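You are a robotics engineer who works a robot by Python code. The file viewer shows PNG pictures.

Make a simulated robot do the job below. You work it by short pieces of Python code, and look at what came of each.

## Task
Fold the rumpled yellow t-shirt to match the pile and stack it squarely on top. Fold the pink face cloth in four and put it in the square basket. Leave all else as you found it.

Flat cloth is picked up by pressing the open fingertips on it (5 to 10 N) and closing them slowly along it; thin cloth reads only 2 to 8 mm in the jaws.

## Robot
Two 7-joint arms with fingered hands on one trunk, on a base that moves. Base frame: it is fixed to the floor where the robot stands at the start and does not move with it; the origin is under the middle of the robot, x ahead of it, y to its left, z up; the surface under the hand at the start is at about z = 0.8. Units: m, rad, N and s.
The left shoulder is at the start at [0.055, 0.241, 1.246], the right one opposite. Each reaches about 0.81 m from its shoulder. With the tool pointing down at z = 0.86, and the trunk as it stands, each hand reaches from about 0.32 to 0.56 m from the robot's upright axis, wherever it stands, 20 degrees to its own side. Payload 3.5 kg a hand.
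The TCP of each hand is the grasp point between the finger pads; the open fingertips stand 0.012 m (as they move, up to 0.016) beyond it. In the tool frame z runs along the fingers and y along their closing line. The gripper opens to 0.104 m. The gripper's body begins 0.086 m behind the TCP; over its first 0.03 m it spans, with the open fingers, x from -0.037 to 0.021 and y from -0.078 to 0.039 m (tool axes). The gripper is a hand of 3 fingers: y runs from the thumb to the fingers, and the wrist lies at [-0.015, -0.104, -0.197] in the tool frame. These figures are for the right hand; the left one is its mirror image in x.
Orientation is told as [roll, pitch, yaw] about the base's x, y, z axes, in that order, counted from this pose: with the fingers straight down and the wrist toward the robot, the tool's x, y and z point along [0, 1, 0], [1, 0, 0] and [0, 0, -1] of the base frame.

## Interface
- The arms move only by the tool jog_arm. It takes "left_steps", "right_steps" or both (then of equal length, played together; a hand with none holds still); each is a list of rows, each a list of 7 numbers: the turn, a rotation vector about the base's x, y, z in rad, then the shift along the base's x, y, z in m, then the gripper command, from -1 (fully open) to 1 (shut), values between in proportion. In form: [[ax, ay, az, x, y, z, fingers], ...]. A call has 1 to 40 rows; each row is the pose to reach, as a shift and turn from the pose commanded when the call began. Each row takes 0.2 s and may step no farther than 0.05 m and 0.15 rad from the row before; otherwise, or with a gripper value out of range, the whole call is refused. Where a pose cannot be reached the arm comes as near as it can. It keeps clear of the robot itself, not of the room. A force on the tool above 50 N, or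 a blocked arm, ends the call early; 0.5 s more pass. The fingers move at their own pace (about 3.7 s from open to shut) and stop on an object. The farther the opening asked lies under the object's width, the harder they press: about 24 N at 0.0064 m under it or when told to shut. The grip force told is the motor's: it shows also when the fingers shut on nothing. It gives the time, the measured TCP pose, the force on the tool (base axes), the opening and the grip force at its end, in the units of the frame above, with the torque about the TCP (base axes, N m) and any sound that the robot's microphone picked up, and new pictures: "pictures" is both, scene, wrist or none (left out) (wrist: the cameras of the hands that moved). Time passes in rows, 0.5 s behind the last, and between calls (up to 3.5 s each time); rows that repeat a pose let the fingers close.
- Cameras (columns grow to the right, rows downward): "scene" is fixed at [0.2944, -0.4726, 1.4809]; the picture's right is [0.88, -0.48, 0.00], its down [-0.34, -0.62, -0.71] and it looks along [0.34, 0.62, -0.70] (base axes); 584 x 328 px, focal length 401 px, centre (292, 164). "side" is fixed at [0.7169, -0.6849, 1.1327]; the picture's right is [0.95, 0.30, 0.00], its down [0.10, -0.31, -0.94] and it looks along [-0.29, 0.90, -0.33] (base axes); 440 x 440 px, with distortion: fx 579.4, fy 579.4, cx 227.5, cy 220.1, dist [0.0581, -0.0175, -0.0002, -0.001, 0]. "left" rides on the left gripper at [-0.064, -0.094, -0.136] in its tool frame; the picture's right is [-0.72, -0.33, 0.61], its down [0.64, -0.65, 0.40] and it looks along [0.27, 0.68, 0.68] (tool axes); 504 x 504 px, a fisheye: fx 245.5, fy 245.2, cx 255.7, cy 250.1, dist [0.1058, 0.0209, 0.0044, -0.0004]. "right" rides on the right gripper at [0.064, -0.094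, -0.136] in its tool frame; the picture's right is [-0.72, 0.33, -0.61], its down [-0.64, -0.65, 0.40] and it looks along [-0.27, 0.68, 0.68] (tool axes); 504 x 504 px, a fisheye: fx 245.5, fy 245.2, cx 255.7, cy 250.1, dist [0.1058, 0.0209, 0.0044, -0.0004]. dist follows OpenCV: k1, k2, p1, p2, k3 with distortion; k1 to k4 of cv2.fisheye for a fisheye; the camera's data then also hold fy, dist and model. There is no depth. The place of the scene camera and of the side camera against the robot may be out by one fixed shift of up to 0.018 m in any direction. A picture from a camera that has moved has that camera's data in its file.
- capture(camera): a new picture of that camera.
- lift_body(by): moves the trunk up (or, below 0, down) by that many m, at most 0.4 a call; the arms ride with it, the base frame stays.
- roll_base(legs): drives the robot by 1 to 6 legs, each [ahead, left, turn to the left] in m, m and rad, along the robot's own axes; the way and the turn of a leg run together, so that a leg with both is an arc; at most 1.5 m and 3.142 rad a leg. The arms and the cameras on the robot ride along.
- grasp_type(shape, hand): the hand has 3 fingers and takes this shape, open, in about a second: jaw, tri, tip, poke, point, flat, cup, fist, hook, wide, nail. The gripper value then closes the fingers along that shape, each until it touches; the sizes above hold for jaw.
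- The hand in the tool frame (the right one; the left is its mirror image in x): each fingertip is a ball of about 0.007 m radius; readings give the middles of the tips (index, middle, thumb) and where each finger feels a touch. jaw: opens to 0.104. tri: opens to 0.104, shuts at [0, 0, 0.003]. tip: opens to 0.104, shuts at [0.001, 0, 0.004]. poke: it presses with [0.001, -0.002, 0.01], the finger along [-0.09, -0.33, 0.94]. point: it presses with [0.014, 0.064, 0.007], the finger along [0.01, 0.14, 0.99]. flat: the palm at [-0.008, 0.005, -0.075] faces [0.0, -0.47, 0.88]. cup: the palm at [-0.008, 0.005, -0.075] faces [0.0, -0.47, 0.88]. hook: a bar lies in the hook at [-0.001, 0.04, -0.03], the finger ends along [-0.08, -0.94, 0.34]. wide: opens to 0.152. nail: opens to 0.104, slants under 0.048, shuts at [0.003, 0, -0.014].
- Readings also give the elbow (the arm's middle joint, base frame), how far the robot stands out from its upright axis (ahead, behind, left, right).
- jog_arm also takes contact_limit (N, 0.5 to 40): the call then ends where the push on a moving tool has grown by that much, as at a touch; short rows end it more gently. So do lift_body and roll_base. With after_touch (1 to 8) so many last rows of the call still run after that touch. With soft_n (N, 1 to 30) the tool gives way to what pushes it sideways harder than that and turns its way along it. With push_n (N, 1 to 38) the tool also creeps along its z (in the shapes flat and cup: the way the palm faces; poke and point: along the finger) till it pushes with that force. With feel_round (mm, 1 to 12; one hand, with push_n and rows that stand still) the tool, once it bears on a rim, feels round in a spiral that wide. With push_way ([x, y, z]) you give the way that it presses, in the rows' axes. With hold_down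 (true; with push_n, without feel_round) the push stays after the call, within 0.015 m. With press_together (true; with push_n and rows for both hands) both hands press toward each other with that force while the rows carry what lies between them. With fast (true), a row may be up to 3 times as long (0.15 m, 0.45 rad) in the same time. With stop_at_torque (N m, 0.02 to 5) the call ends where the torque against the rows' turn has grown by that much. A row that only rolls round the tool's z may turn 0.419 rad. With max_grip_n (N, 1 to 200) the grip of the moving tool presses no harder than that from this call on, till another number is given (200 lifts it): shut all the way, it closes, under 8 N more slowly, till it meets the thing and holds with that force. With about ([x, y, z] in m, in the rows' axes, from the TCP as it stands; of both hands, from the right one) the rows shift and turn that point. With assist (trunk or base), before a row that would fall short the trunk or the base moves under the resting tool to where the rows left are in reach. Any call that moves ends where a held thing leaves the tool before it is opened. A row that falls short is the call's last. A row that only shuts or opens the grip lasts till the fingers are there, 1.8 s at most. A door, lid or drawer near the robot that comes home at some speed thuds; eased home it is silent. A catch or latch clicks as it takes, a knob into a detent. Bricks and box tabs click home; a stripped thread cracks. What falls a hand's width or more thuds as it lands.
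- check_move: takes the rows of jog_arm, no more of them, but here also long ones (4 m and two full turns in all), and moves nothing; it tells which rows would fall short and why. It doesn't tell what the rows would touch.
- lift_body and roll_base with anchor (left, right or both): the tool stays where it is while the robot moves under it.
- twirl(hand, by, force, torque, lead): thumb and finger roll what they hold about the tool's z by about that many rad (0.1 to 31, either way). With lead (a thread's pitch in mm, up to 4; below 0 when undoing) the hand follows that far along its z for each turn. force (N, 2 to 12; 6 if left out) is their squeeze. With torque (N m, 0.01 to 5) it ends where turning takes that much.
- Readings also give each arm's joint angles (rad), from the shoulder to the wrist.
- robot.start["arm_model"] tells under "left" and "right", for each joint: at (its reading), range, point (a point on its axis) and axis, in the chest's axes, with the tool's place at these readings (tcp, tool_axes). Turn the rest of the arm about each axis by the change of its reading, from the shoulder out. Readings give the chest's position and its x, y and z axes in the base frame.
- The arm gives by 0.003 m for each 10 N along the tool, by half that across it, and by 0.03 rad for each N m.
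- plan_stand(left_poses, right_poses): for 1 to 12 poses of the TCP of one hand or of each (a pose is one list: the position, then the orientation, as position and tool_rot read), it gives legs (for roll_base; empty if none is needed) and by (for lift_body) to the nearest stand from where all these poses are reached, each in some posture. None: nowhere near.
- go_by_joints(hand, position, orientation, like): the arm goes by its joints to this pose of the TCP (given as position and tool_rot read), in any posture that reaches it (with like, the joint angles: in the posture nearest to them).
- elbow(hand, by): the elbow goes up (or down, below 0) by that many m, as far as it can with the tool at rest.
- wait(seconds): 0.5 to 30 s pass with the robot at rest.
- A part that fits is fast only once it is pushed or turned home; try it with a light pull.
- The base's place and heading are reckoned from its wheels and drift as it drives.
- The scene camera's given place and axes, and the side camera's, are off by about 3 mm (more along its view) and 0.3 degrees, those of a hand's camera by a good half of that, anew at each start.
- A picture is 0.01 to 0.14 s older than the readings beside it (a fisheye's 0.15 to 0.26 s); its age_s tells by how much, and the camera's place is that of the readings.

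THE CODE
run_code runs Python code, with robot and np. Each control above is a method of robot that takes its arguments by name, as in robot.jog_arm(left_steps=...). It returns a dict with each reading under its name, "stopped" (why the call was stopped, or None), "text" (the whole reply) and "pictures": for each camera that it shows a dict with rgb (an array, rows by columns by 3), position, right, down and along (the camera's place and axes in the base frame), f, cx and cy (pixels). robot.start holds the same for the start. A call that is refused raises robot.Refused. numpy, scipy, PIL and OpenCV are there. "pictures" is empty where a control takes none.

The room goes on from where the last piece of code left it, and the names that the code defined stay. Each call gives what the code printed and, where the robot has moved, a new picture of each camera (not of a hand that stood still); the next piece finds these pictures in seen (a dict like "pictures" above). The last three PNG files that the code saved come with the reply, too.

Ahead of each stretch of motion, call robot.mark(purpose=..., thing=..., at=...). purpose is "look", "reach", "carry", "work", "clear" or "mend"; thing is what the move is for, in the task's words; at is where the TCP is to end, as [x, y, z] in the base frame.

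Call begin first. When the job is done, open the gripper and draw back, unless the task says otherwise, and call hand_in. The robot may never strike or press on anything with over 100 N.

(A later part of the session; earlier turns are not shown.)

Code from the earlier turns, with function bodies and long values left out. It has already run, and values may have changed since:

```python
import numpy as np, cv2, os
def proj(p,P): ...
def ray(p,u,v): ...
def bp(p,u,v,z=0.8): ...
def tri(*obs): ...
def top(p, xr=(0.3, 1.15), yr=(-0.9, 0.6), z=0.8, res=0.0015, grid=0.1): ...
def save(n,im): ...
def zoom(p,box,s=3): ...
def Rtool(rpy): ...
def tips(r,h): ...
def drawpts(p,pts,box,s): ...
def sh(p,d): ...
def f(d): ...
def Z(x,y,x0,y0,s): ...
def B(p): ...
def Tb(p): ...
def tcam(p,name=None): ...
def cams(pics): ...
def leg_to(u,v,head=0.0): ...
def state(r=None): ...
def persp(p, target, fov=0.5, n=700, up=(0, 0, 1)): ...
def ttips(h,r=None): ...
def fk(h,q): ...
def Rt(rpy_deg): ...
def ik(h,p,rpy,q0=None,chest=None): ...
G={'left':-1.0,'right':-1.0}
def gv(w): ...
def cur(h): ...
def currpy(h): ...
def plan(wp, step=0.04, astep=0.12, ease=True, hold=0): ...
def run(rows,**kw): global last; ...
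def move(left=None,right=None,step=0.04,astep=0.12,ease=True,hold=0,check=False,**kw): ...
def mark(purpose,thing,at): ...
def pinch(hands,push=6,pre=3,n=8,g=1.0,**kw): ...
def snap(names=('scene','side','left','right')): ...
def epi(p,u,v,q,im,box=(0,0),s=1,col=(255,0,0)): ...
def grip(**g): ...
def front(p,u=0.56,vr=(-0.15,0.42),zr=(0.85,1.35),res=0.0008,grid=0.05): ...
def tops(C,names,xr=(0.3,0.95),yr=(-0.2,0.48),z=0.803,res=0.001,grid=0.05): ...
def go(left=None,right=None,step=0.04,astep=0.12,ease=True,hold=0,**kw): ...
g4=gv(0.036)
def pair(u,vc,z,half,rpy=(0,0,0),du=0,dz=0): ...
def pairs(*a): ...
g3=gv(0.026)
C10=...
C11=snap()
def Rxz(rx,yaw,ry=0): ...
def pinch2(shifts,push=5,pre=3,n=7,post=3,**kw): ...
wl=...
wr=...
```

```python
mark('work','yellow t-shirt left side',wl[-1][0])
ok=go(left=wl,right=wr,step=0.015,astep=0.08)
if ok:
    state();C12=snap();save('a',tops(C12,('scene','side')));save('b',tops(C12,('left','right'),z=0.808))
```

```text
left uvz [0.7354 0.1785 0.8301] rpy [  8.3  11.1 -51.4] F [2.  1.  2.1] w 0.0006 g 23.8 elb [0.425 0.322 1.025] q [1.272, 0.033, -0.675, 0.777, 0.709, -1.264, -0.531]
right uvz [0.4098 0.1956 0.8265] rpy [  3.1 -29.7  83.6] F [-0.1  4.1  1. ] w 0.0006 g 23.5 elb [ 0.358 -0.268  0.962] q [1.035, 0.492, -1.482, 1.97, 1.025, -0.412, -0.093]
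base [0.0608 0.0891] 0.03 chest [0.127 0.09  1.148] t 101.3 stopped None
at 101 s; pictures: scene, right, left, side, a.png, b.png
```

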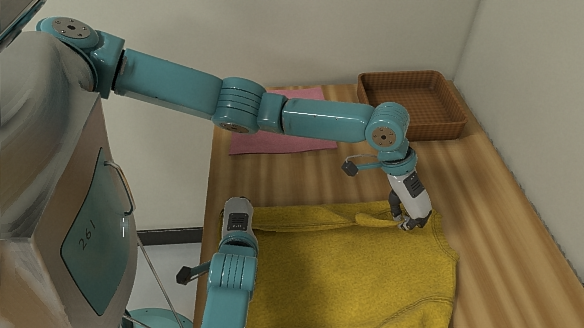

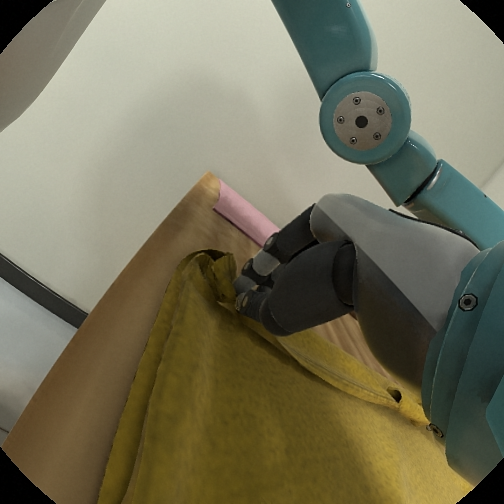

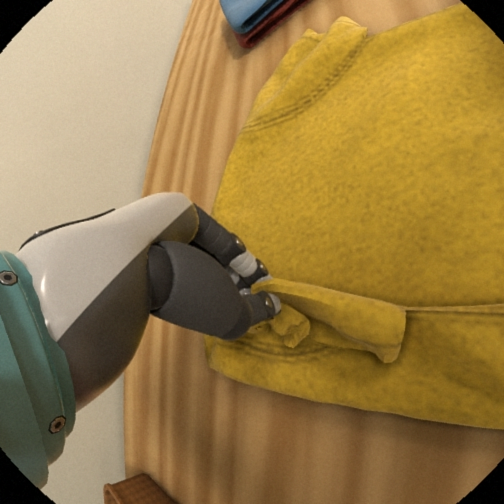

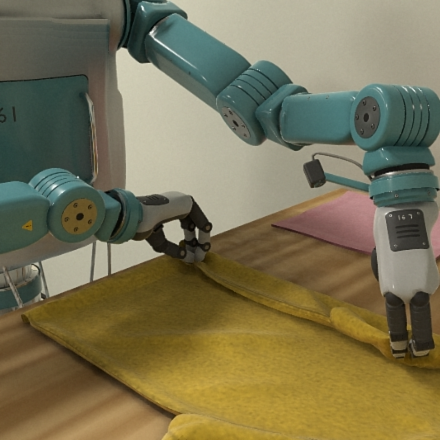

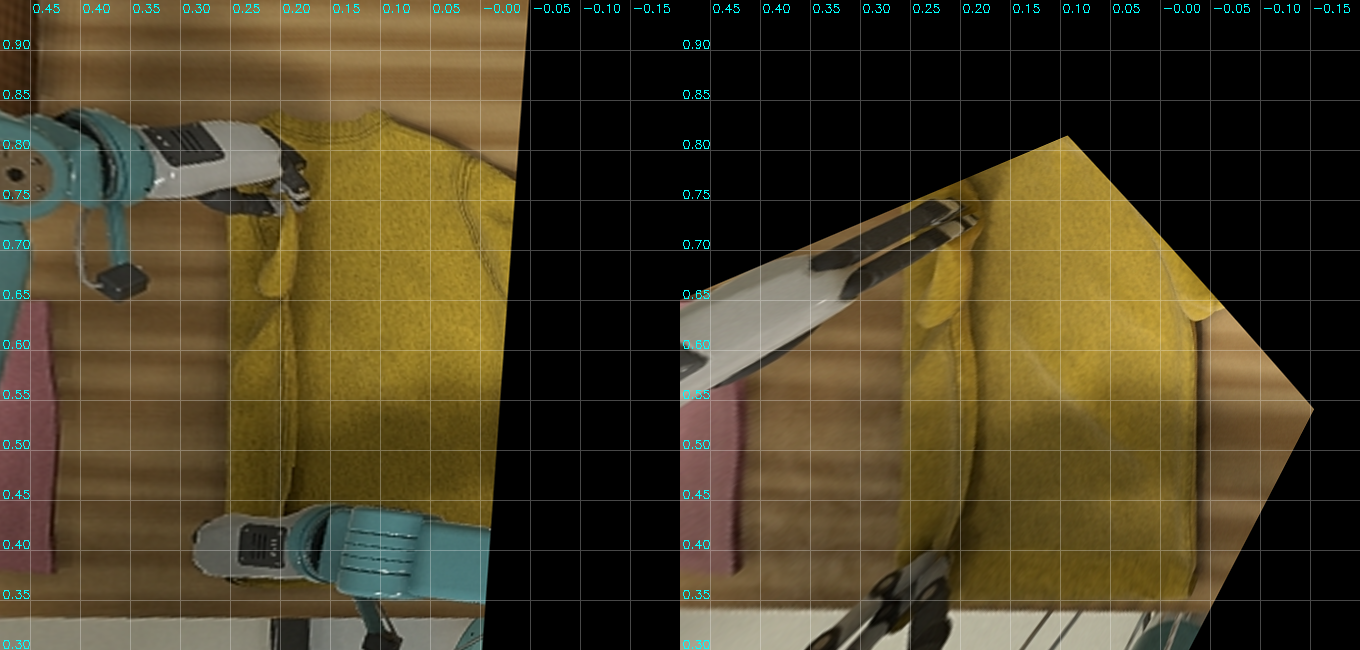

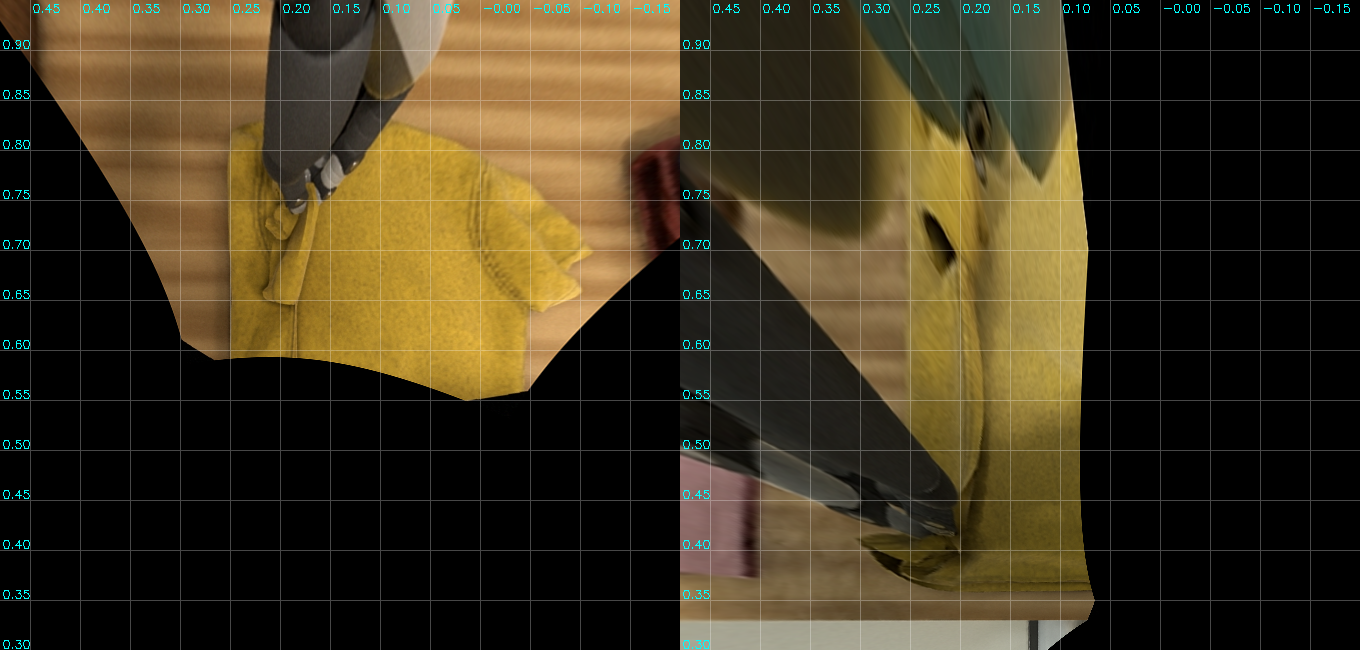

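```python
wl=[([0.736,0.165,0.826],Rxz(14,-52),None)]
wr=[([0.406,0.170,0.824],Rxz(33,85),None)]
ok=go(left=wl,right=wr,step=0.01)
if ok:
    state();C12=snap();save('a',tops(C12,('scene','left'),z=0.808));save('b',np.hstack([persp(C12['right'],[0.39,0.2,0.815],1.0,750)['rgb'],persp(C12['left'],[0.72,0.19,0.82],0.9,750)['rgb']]))
    save('c',zoom(C12['side'],(100,200,440,400),4))
```

```text
left uvz [0.7361 0.1646 0.8262] rpy [  8.6  10.8 -51.3] F [1.6 1.8 1.9] w 0.0006 g 24.2 elb [0.425 0.312 1.026] q [1.279, 0.0, -0.684, 0.742, 0.693, -1.234, -0.522]
right uvz [0.4057 0.1695 0.8237] rpy [  3.  -33.   84.3] F [-0.2  4.1  0.9] w 0.0006 g 24.1 elb [ 0.355 -0.297  0.979] q [1.084, 0.597, -1.58, 2.0, 1.185, -0.25, -0.246]
base [0.0608 0.0891] 0.03 chest [0.126 0.09  1.148] t 102.5 stopped None
at 103 s; pictures: scene, right, left, side, a.png, b.png, c.png
```

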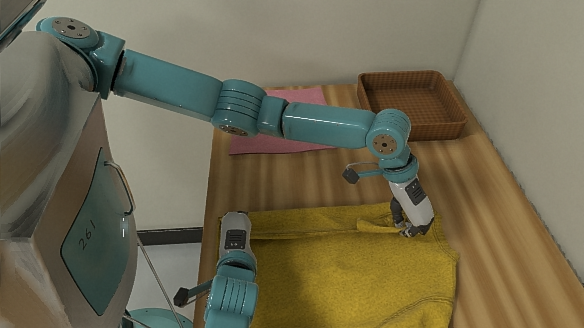

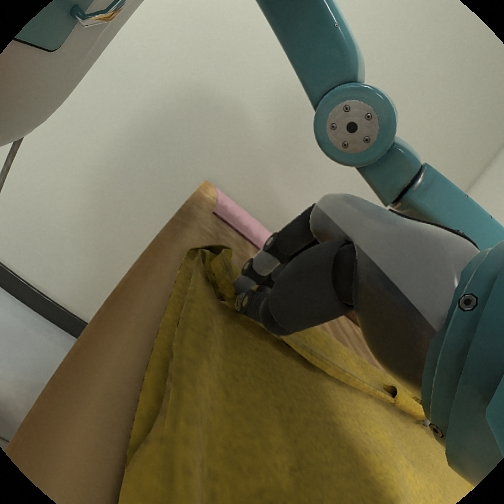

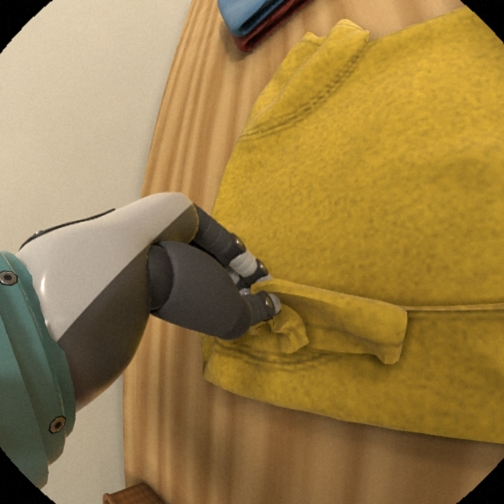

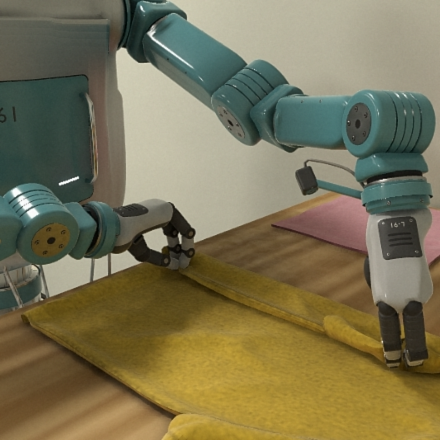

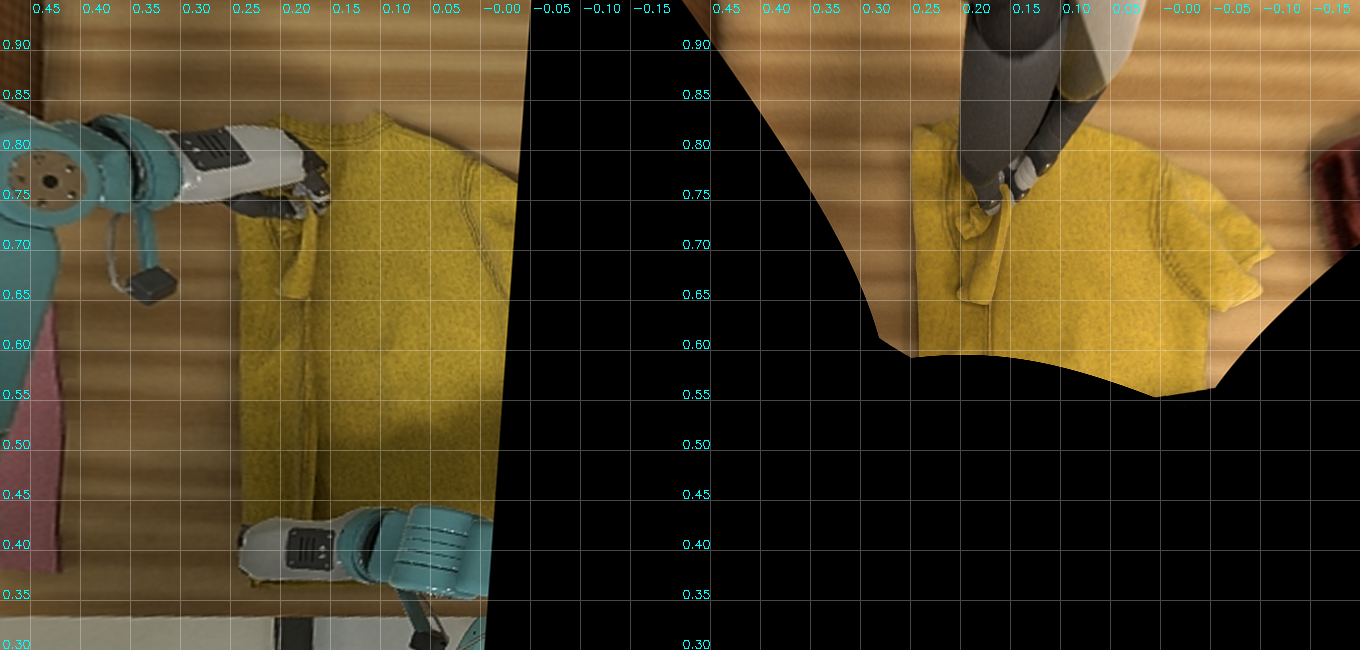

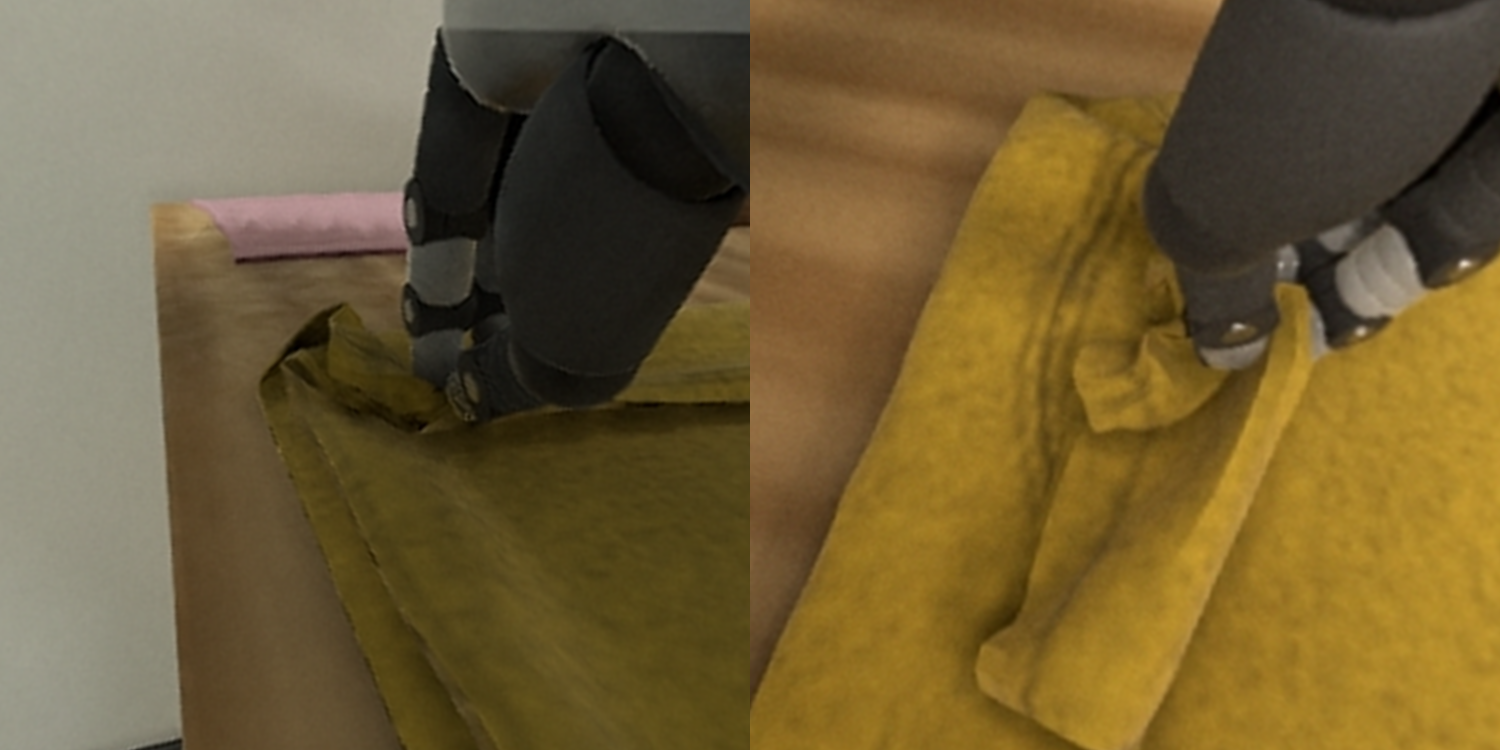

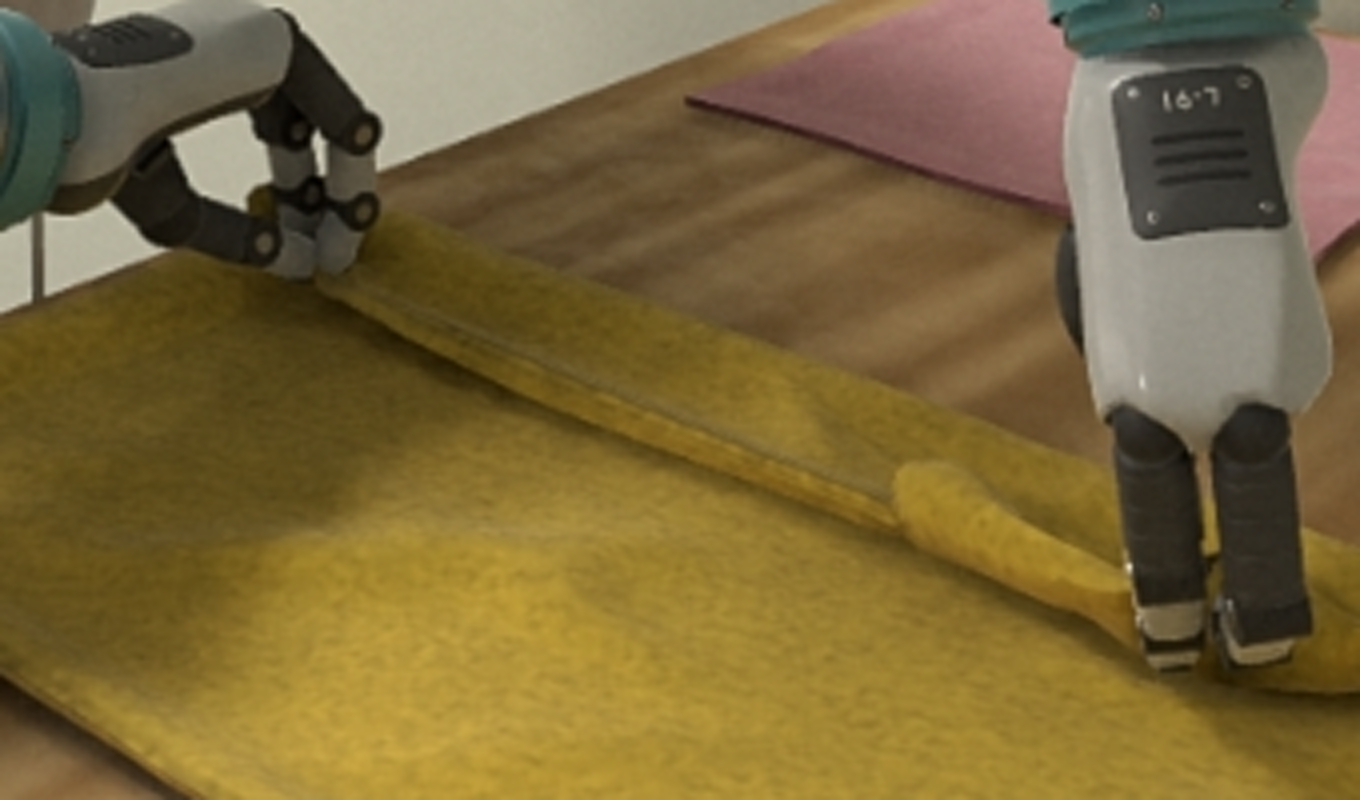

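```python
mark('clear','yellow t-shirt left side',[0.406,0.15,0.87])
g2=gv(0.024)
run({'left_steps':[[0,0,0,*B([0.003*f,-0.005*f,0.002*f]).tolist(),1+(g2-1)*f] for f in(0.25,0.5,0.75,1,1)],'right_steps':[[0,0,0,*B([0,-0.009*f,0.003*f]).tolist(),1+(g2-1)*f] for f in(0.25,0.5,0.75,1,1)]})
wl=[([0.735,0.155,0.875],Rxz(10,-52),None),([0.66,0.19,0.92],[0,0,-45],None),([0.53,0.15,0.91],[0,0,-60],None),([0.42,0.02,0.875],[0,0,-82],g3)]
wr=[([0.406,0.135,0.865],Rxz(25,82),None),([0.46,0.02,0.91],Rxz(8,60),None),([0.56,-0.06,0.91],[0,0,45],None),([0.66,-0.085,0.885],[0,0,45],g4)]
mark('reach','yellow t-shirt right side',[0.69,-0.085,0.815])
ok=go(left=wl,right=wr,step=0.035)
if ok:
    state();C13=snap();save('a',tops(C13,('scene','side'),z=0.808));save('b',tops(C13,('left','right'),z=0.808))
```

```text
left uvz [0.4197 0.0193 0.8748] rpy [  0.    0.5 -81.8] F [2.8 3.2 2.3] w 0.0232 g 0.2 elb [0.356 0.352 0.926] q [0.895, 0.152, -0.983, 2.049, 0.869, -1.557, -0.03]
right uvz [ 0.6597 -0.085   0.8849] rpy [ 0.1  0.  45.2] F [-0.4  2.   1. ] w 0.0344 g 0.0 elb [ 0.374 -0.337  1.073] q [1.414, 0.759, -1.267, 1.546, 1.36, -0.984, -0.054]
base [0.0608 0.0891] 0.03 chest [0.127 0.09  1.147] t 107.7 stopped None
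at 108 s; pictures: scene, right, left, side, a.png, b.png
```

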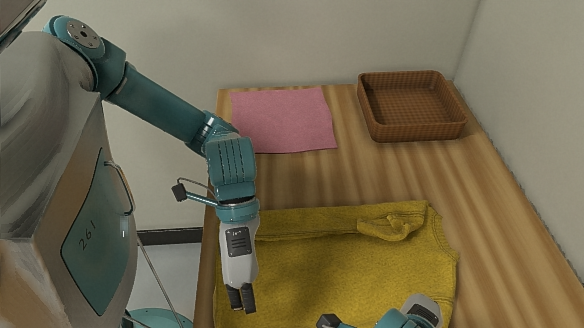

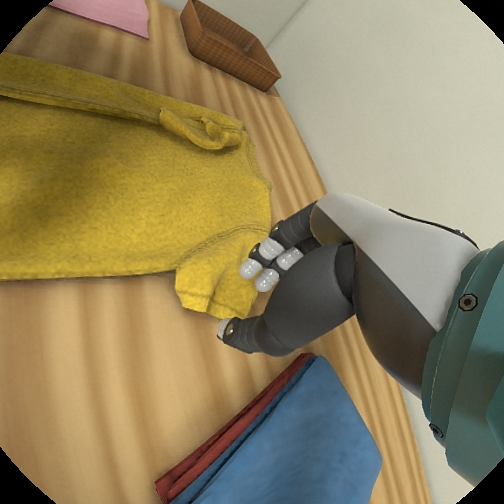

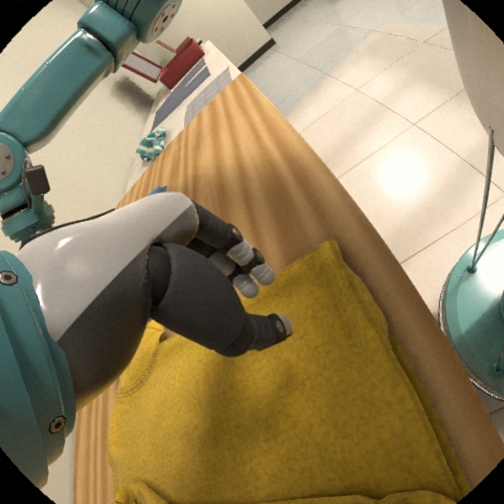

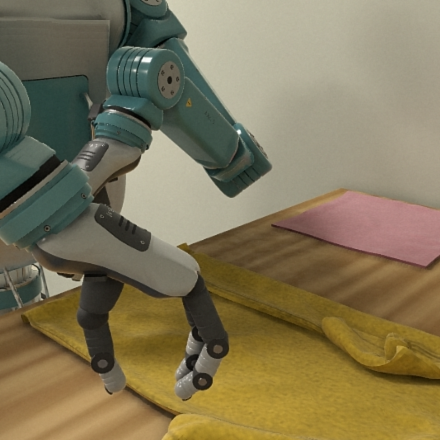

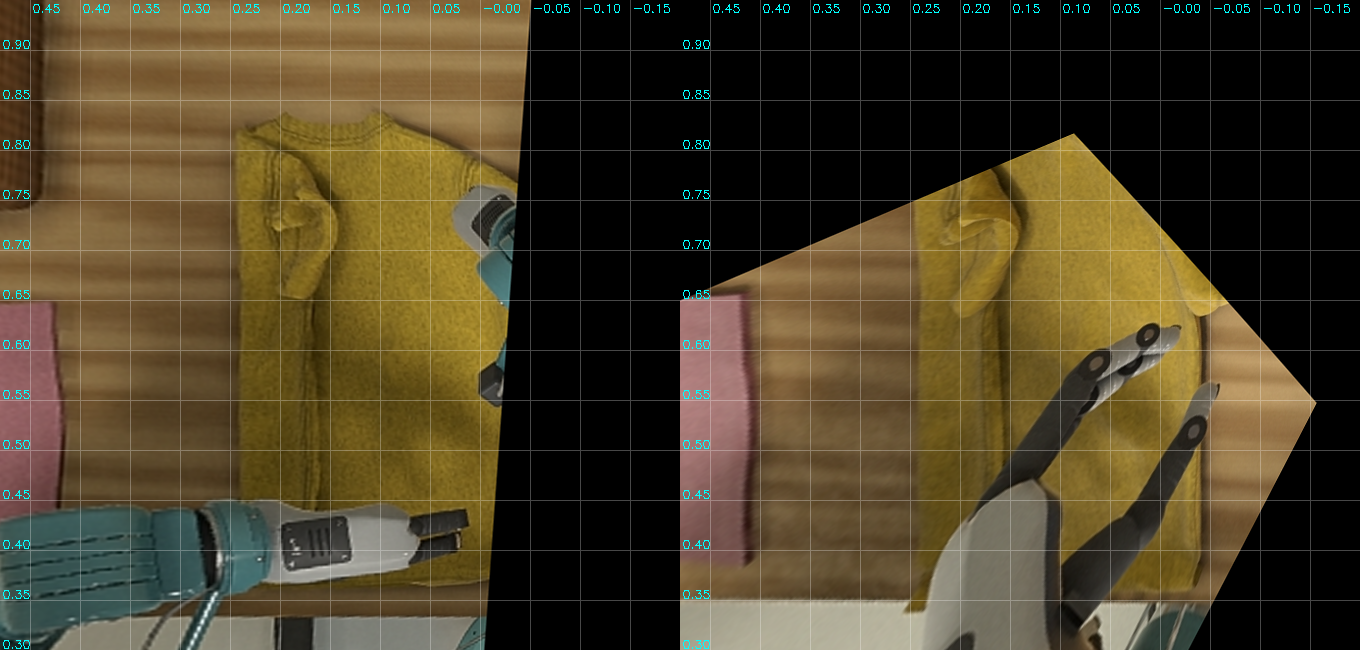

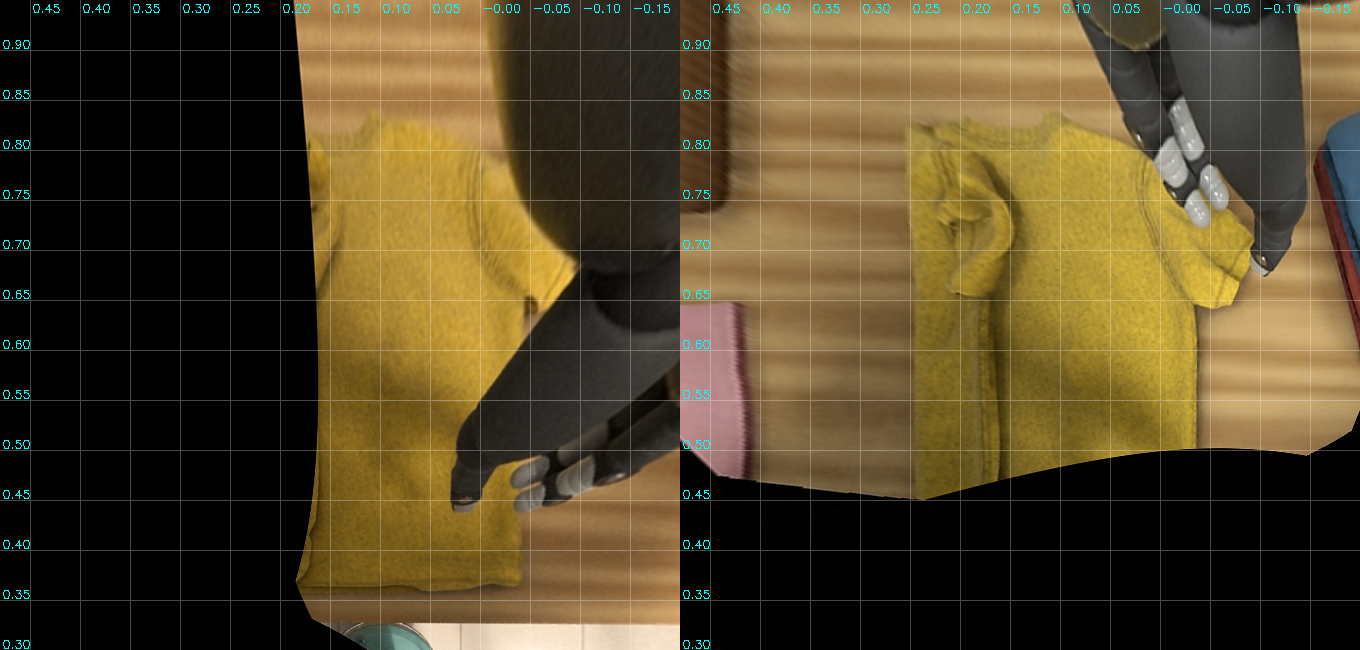

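```python
Va=persp(C13['right'],[0.70,-0.05,0.81],0.8,750);Vb=persp(C13['right'],[0.73,0.18,0.82],0.6,750)
save('a',np.hstack([Va['rgb'],Vb['rgb']]))
Vc=persp(C13['scene'],[0.73,0.18,0.82],0.25,750);Vd=persp(C13['side'],[0.71,0.18,0.82],0.3,750)
save('b',np.hstack([Vc['rgb'],Vd['rgb']]))
save('c',np.hstack([top(C13['right'],(0.6,0.85),(-0.15,0.1),0.81,0.0005,0.025),top(C12['left'],(0.6,0.85),(-0.15,0.1),0.81,0.0005,0.025),top(C13['left'],(0.3,0.55),(-0.1,0.15),0.804,0.0005,0.025)]))
```

```text
Traceback (most recent call last):
  File "code43", line 6, in <module>
    save('c',np.hstack([top(C13['right'],(0.6,0.85),(-0.15,0.1),0.81,0.0005,0.025),top(C12['left'],(0.6,0.85),(-0.15,0.1),0.81,0.0005,0.025),top(C13['left'],(0.3,0.55),(-0.1,0.15),0.804,0.0005,0.025)]))
             ~~~~~~~~~^^^^^^^^^^^^^^^^^^^^^^^^^^^^^^^^^^^^^^^^^^^^^^^^^^^^^^^^^^^^^^^^^^^^^^^^^^^^^^^^^^^^^^^^^^^^^^^^^^^^^^^^^^^^^^^^^^^^^^^^^^^^^^^^^^^^^^^^^^^^^^^^^^^^^^^^^^^^^^^^^^^^^^^^^^^^^^^^^^^
ValueError: all the input array dimensions except for the concatenation axis must match exactly, but along dimension 0, the array at index 0 has size 500 and the array at index 2 has size 501
at 108 s; pictures: a.png, b.png
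```

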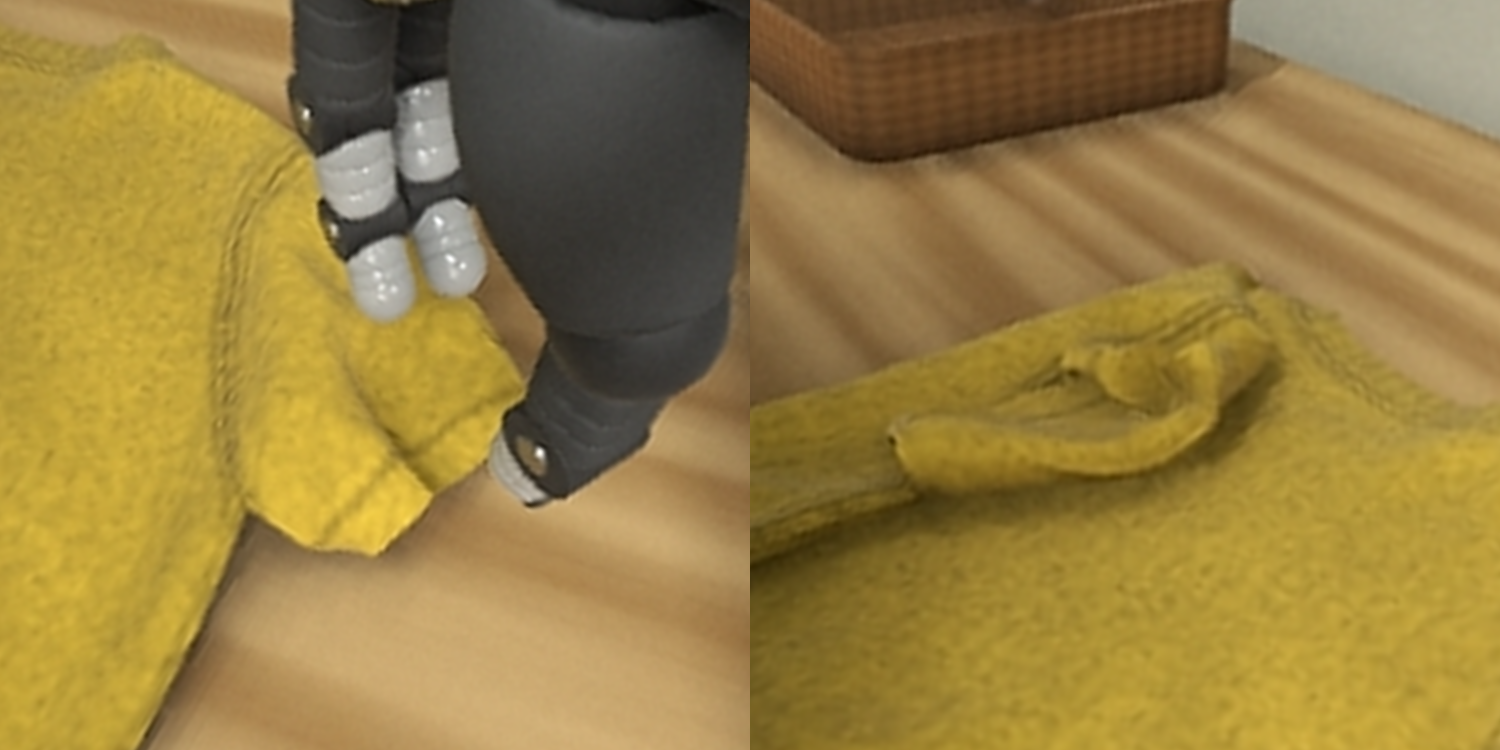

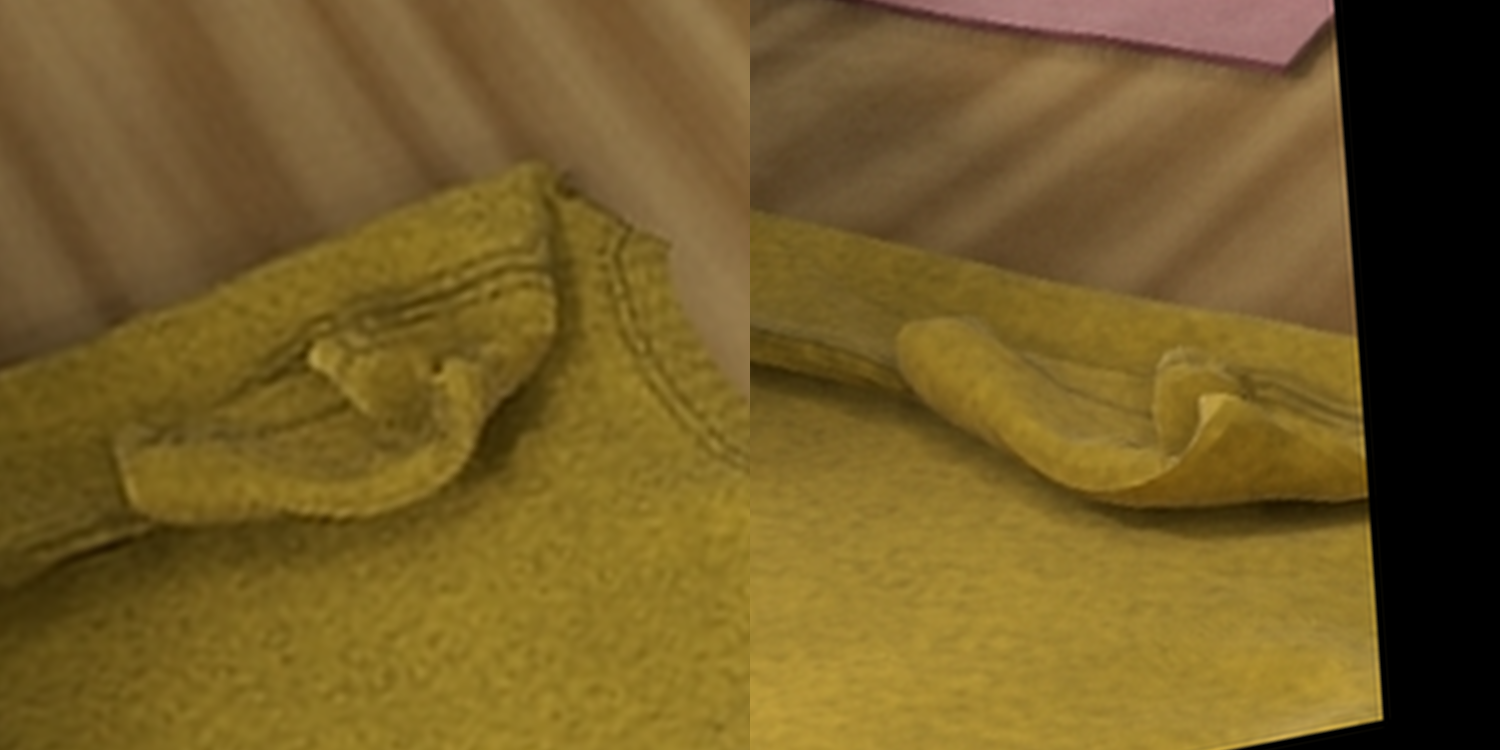

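```python
def hs(*ims):
    H=max(i.shape[0] for i in ims);return np.hstack([cv2.copyMakeBorder(i,0,H-i.shape[0],0,0,0) for i in ims])
for n,a,b,c in[('tip',(320,357),(315,350),(415,355)),('peak',(440,350),(450,368),(465,397)),('lowcorner',(143,432),(118,435),(160,328)),('front',(370,472),(370,515),(350,495))]:
    X,e=tri((Vb,*a),(Vc,*b),(Vd,*c));print(n,X.round(3),np.round(e,4))
save('c',hs(top(C13['right'],(0.6,0.85),(-0.15,0.1),0.81,0.0005,0.025),top(C12['left'],(0.6,0.85),(-0.15,0.1),0.81,0.0005,0.025),top(C13['left'],(0.3,0.55),(-0.1,0.15),0.804,0.0005,0.025)))
```

```text
tip [0.717 0.192 0.824] [0.0011 0.001  0.0021]
peak [0.744 0.163 0.833] [0.001  0.0013 0.0017]
lowcorner [0.65  0.182 0.825] [0.0004 0.0068 0.007 ]
front [0.714 0.154 0.799] [0.0036 0.0037 0.0014]
at 108 s; pictures: c.png
```

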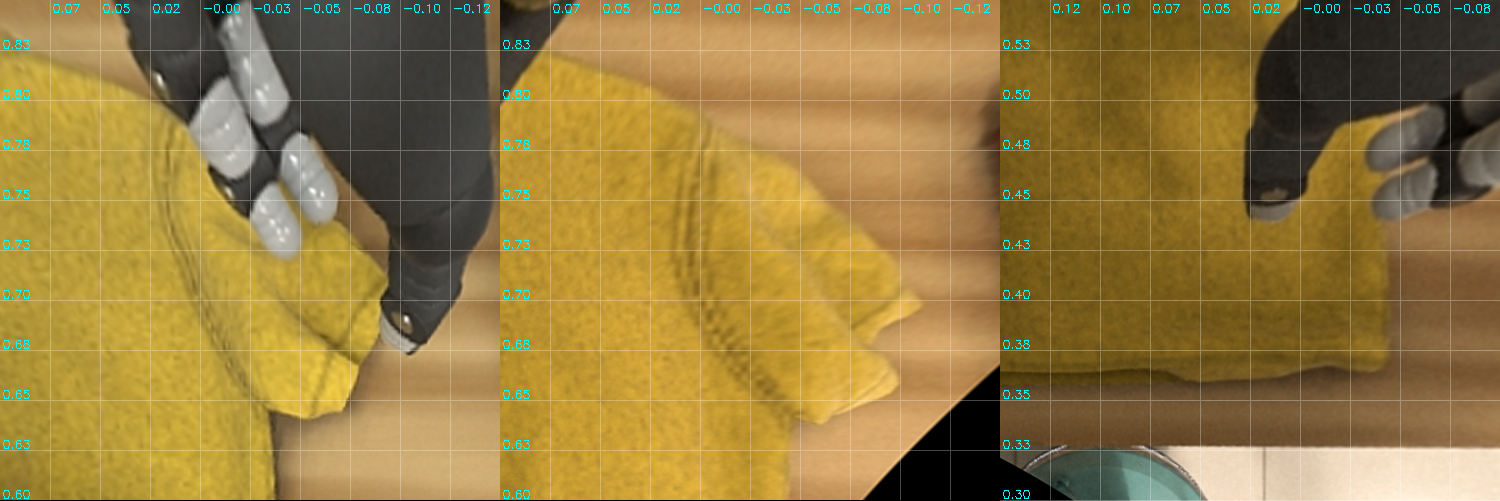

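```python
wl=[([0.408,-0.02,0.85],[0,0,-85],None),([0.406,-0.028,0.83],[0,0,-85],None),([0.406,-0.028,0.816],[0,0,-85],None)]
wr=[([0.695,-0.083,0.855],[0,0,50],None),([0.70,-0.083,0.832],[0,0,50],None),([0.70,-0.083,0.816],[0,0,50],None)]
ok=go(left=wl,right=wr,step=0.018)
state();print(ttips('left'),ttips('right'))
```

```text
left uvz [ 0.4066 -0.0282  0.8159] rpy [  0.2  -0.1 -85. ] F [2.9 3.  2.5] w 0.0232 g 0.0 elb [0.338 0.327 0.909] q [0.826, 0.073, -1.114, 1.878, 0.757, -1.388, -0.119]
right uvz [ 0.6999 -0.0827  0.8157] rpy [ 0.  -0.2 50. ] F [-0.3  2.1  0.8] w 0.0344 g 0.2 elb [ 0.393 -0.293  1.041] q [1.321, 0.581, -1.243, 1.171, 1.464, -0.899, -0.424]
base [0.0608 0.0891] 0.03 chest [0.127 0.09  1.147] t 109.5 stopped None
[[ 0.40217872 -0.04849343  0.81192103]
 [ 0.41964612 -0.04736387  0.81217432]
 [ 0.40417619 -0.00715994  0.81255582]] [[ 0.71222801 -0.06024397  0.81190043]
 [ 0.72499863 -0.06991619  0.81180363]
 [ 0.68319621 -0.1024611   0.81209643]]
at 110 s; pictures: scene, right, left, side
```

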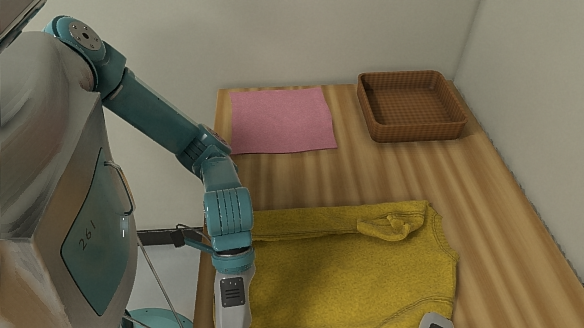

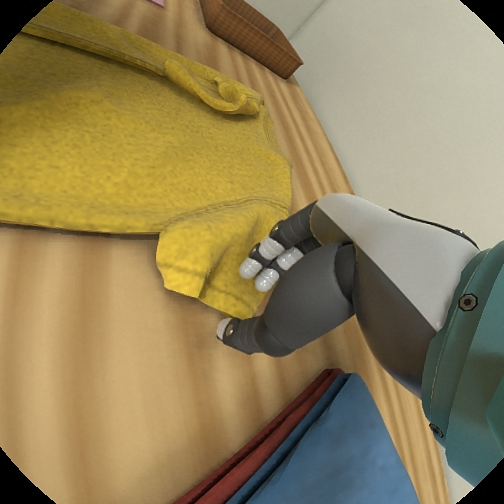

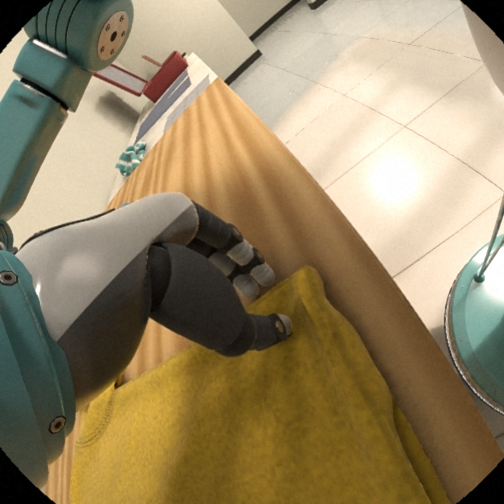

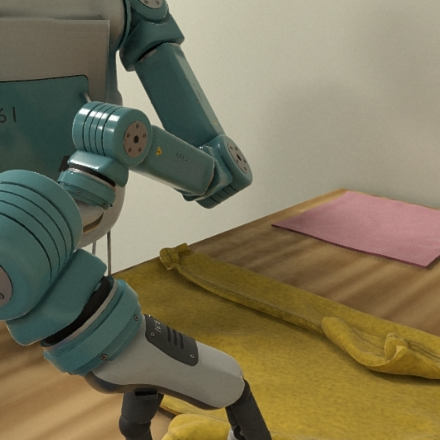

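```python
pinch2({'left':[-0.001,0.010,0],'right':[0.0065,0.008,0]},push=6.5);state();print(ttips('left'),ttips('right'))
wl=[([0.406,-0.005,0.842],Rxz(-3,-85),None),([0.406,0.045,0.862],Rxz(-12,-85),None),([0.406,0.095,0.847],Rxz(-22,-85),None),([0.406,0.122,0.826],Rxz(-30,-85),None)]
wr=[([0.706,-0.05,0.87],Rxz(0,50),None),([0.706,0.045,0.915],Rxz(-4,50),None),([0.706,0.135,0.885],Rxz(-6,47,-6),None),([0.706,0.175,0.845],Rxz(-8,45,-10),None)]
move(left=wl,right=wr,step=0.02,check=True)
```

```text
left uvz [ 0.405  -0.0183  0.8105] rpy [  0.2  -0.3 -85. ] F [3.  3.  6.8] w 0.0071 g 23.8 elb [0.334 0.337 0.906] q [0.808, 0.108, -1.11, 1.902, 0.763, -1.375, -0.129]
right uvz [ 0.7067 -0.0741  0.8118] rpy [-0.1 -0.4 50. ] F [-0.7  1.6  6.6] w 0.0062 g 24.1 elb [ 0.398 -0.281  1.038] q [1.321, 0.538, -1.239, 1.115, 1.464, -0.892, -0.445]
base [0.0608 0.0891] 0.03 chest [0.126 0.09  1.147] t 112.6 stopped None
[[ 0.39918725 -0.02455558  0.80810964]
 [ 0.41781661 -0.02523068  0.80837664]
 [ 0.40413889 -0.01818101  0.81169658]] [[ 0.70658203 -0.06396883  0.8082408 ]
 [ 0.71956457 -0.07540454  0.81027254]
 [ 0.70218627 -0.07728453  0.8118601 ]]
18 rows; every row is in reach
left fingertips at the last pose, as now bent (base frame): [[0.413, -0.061, 0.826], [0.429, -0.069, 0.826], [0.42, -0.055, 0.825]]
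right fingertips at the last pose, as now bent (base frame): [[0.72, -0.125, 0.837], [0.725, -0.142, 0.842], [0.71, -0.135, 0.84]]
at 113 s; pictures: scene, right, left, side
```

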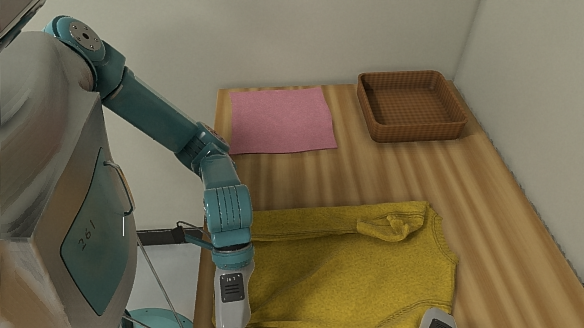

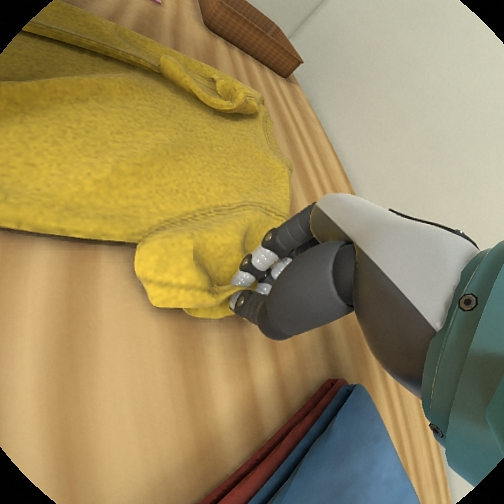

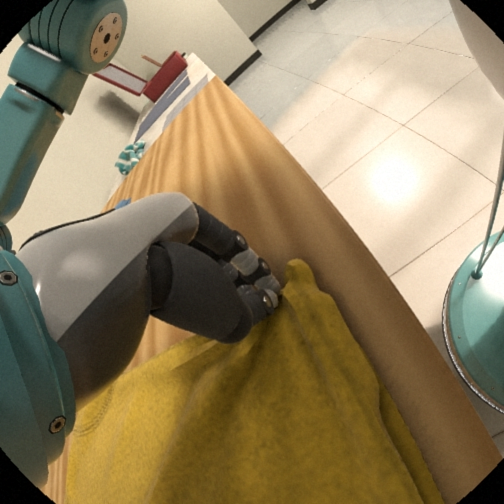

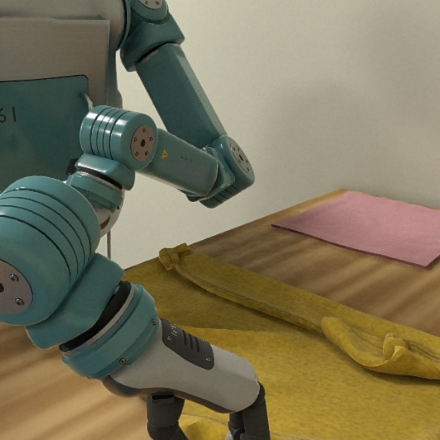

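```python
mark('work','yellow t-shirt right side',wr[-1][0])
ok=go(left=wl,right=wr,step=0.02,astep=0.08)
if ok:
    state();C14=snap();save('a',tops(C14,('scene','side'),z=0.808));save('b',tops(C14,('left','right'),z=0.808))
```

```text
left uvz [0.4067 0.1224 0.8247] rpy [ -2.7 -29.7 -84.2] F [2.4 4.1 2. ] w 0.0 g 23.7 elb [0.218 0.512 0.912] q [0.389, 0.702, -0.681, 2.121, 1.494, -0.869, -0.84]
right uvz [0.7059 0.1743 0.8419] rpy [-12.4  -1.   45.6] F [-0.1  1.4  1. ] w 0.0 g 23.9 elb [ 0.434 -0.098  1.067] q [1.477, -0.079, -1.48, 0.904, 0.915, -0.885, 0.262]
base [0.0608 0.0891] 0.03 chest [0.126 0.09  1.148] t 116.8 stopped None
at 117 s; pictures: scene, right, left, side, a.png, b.png
```

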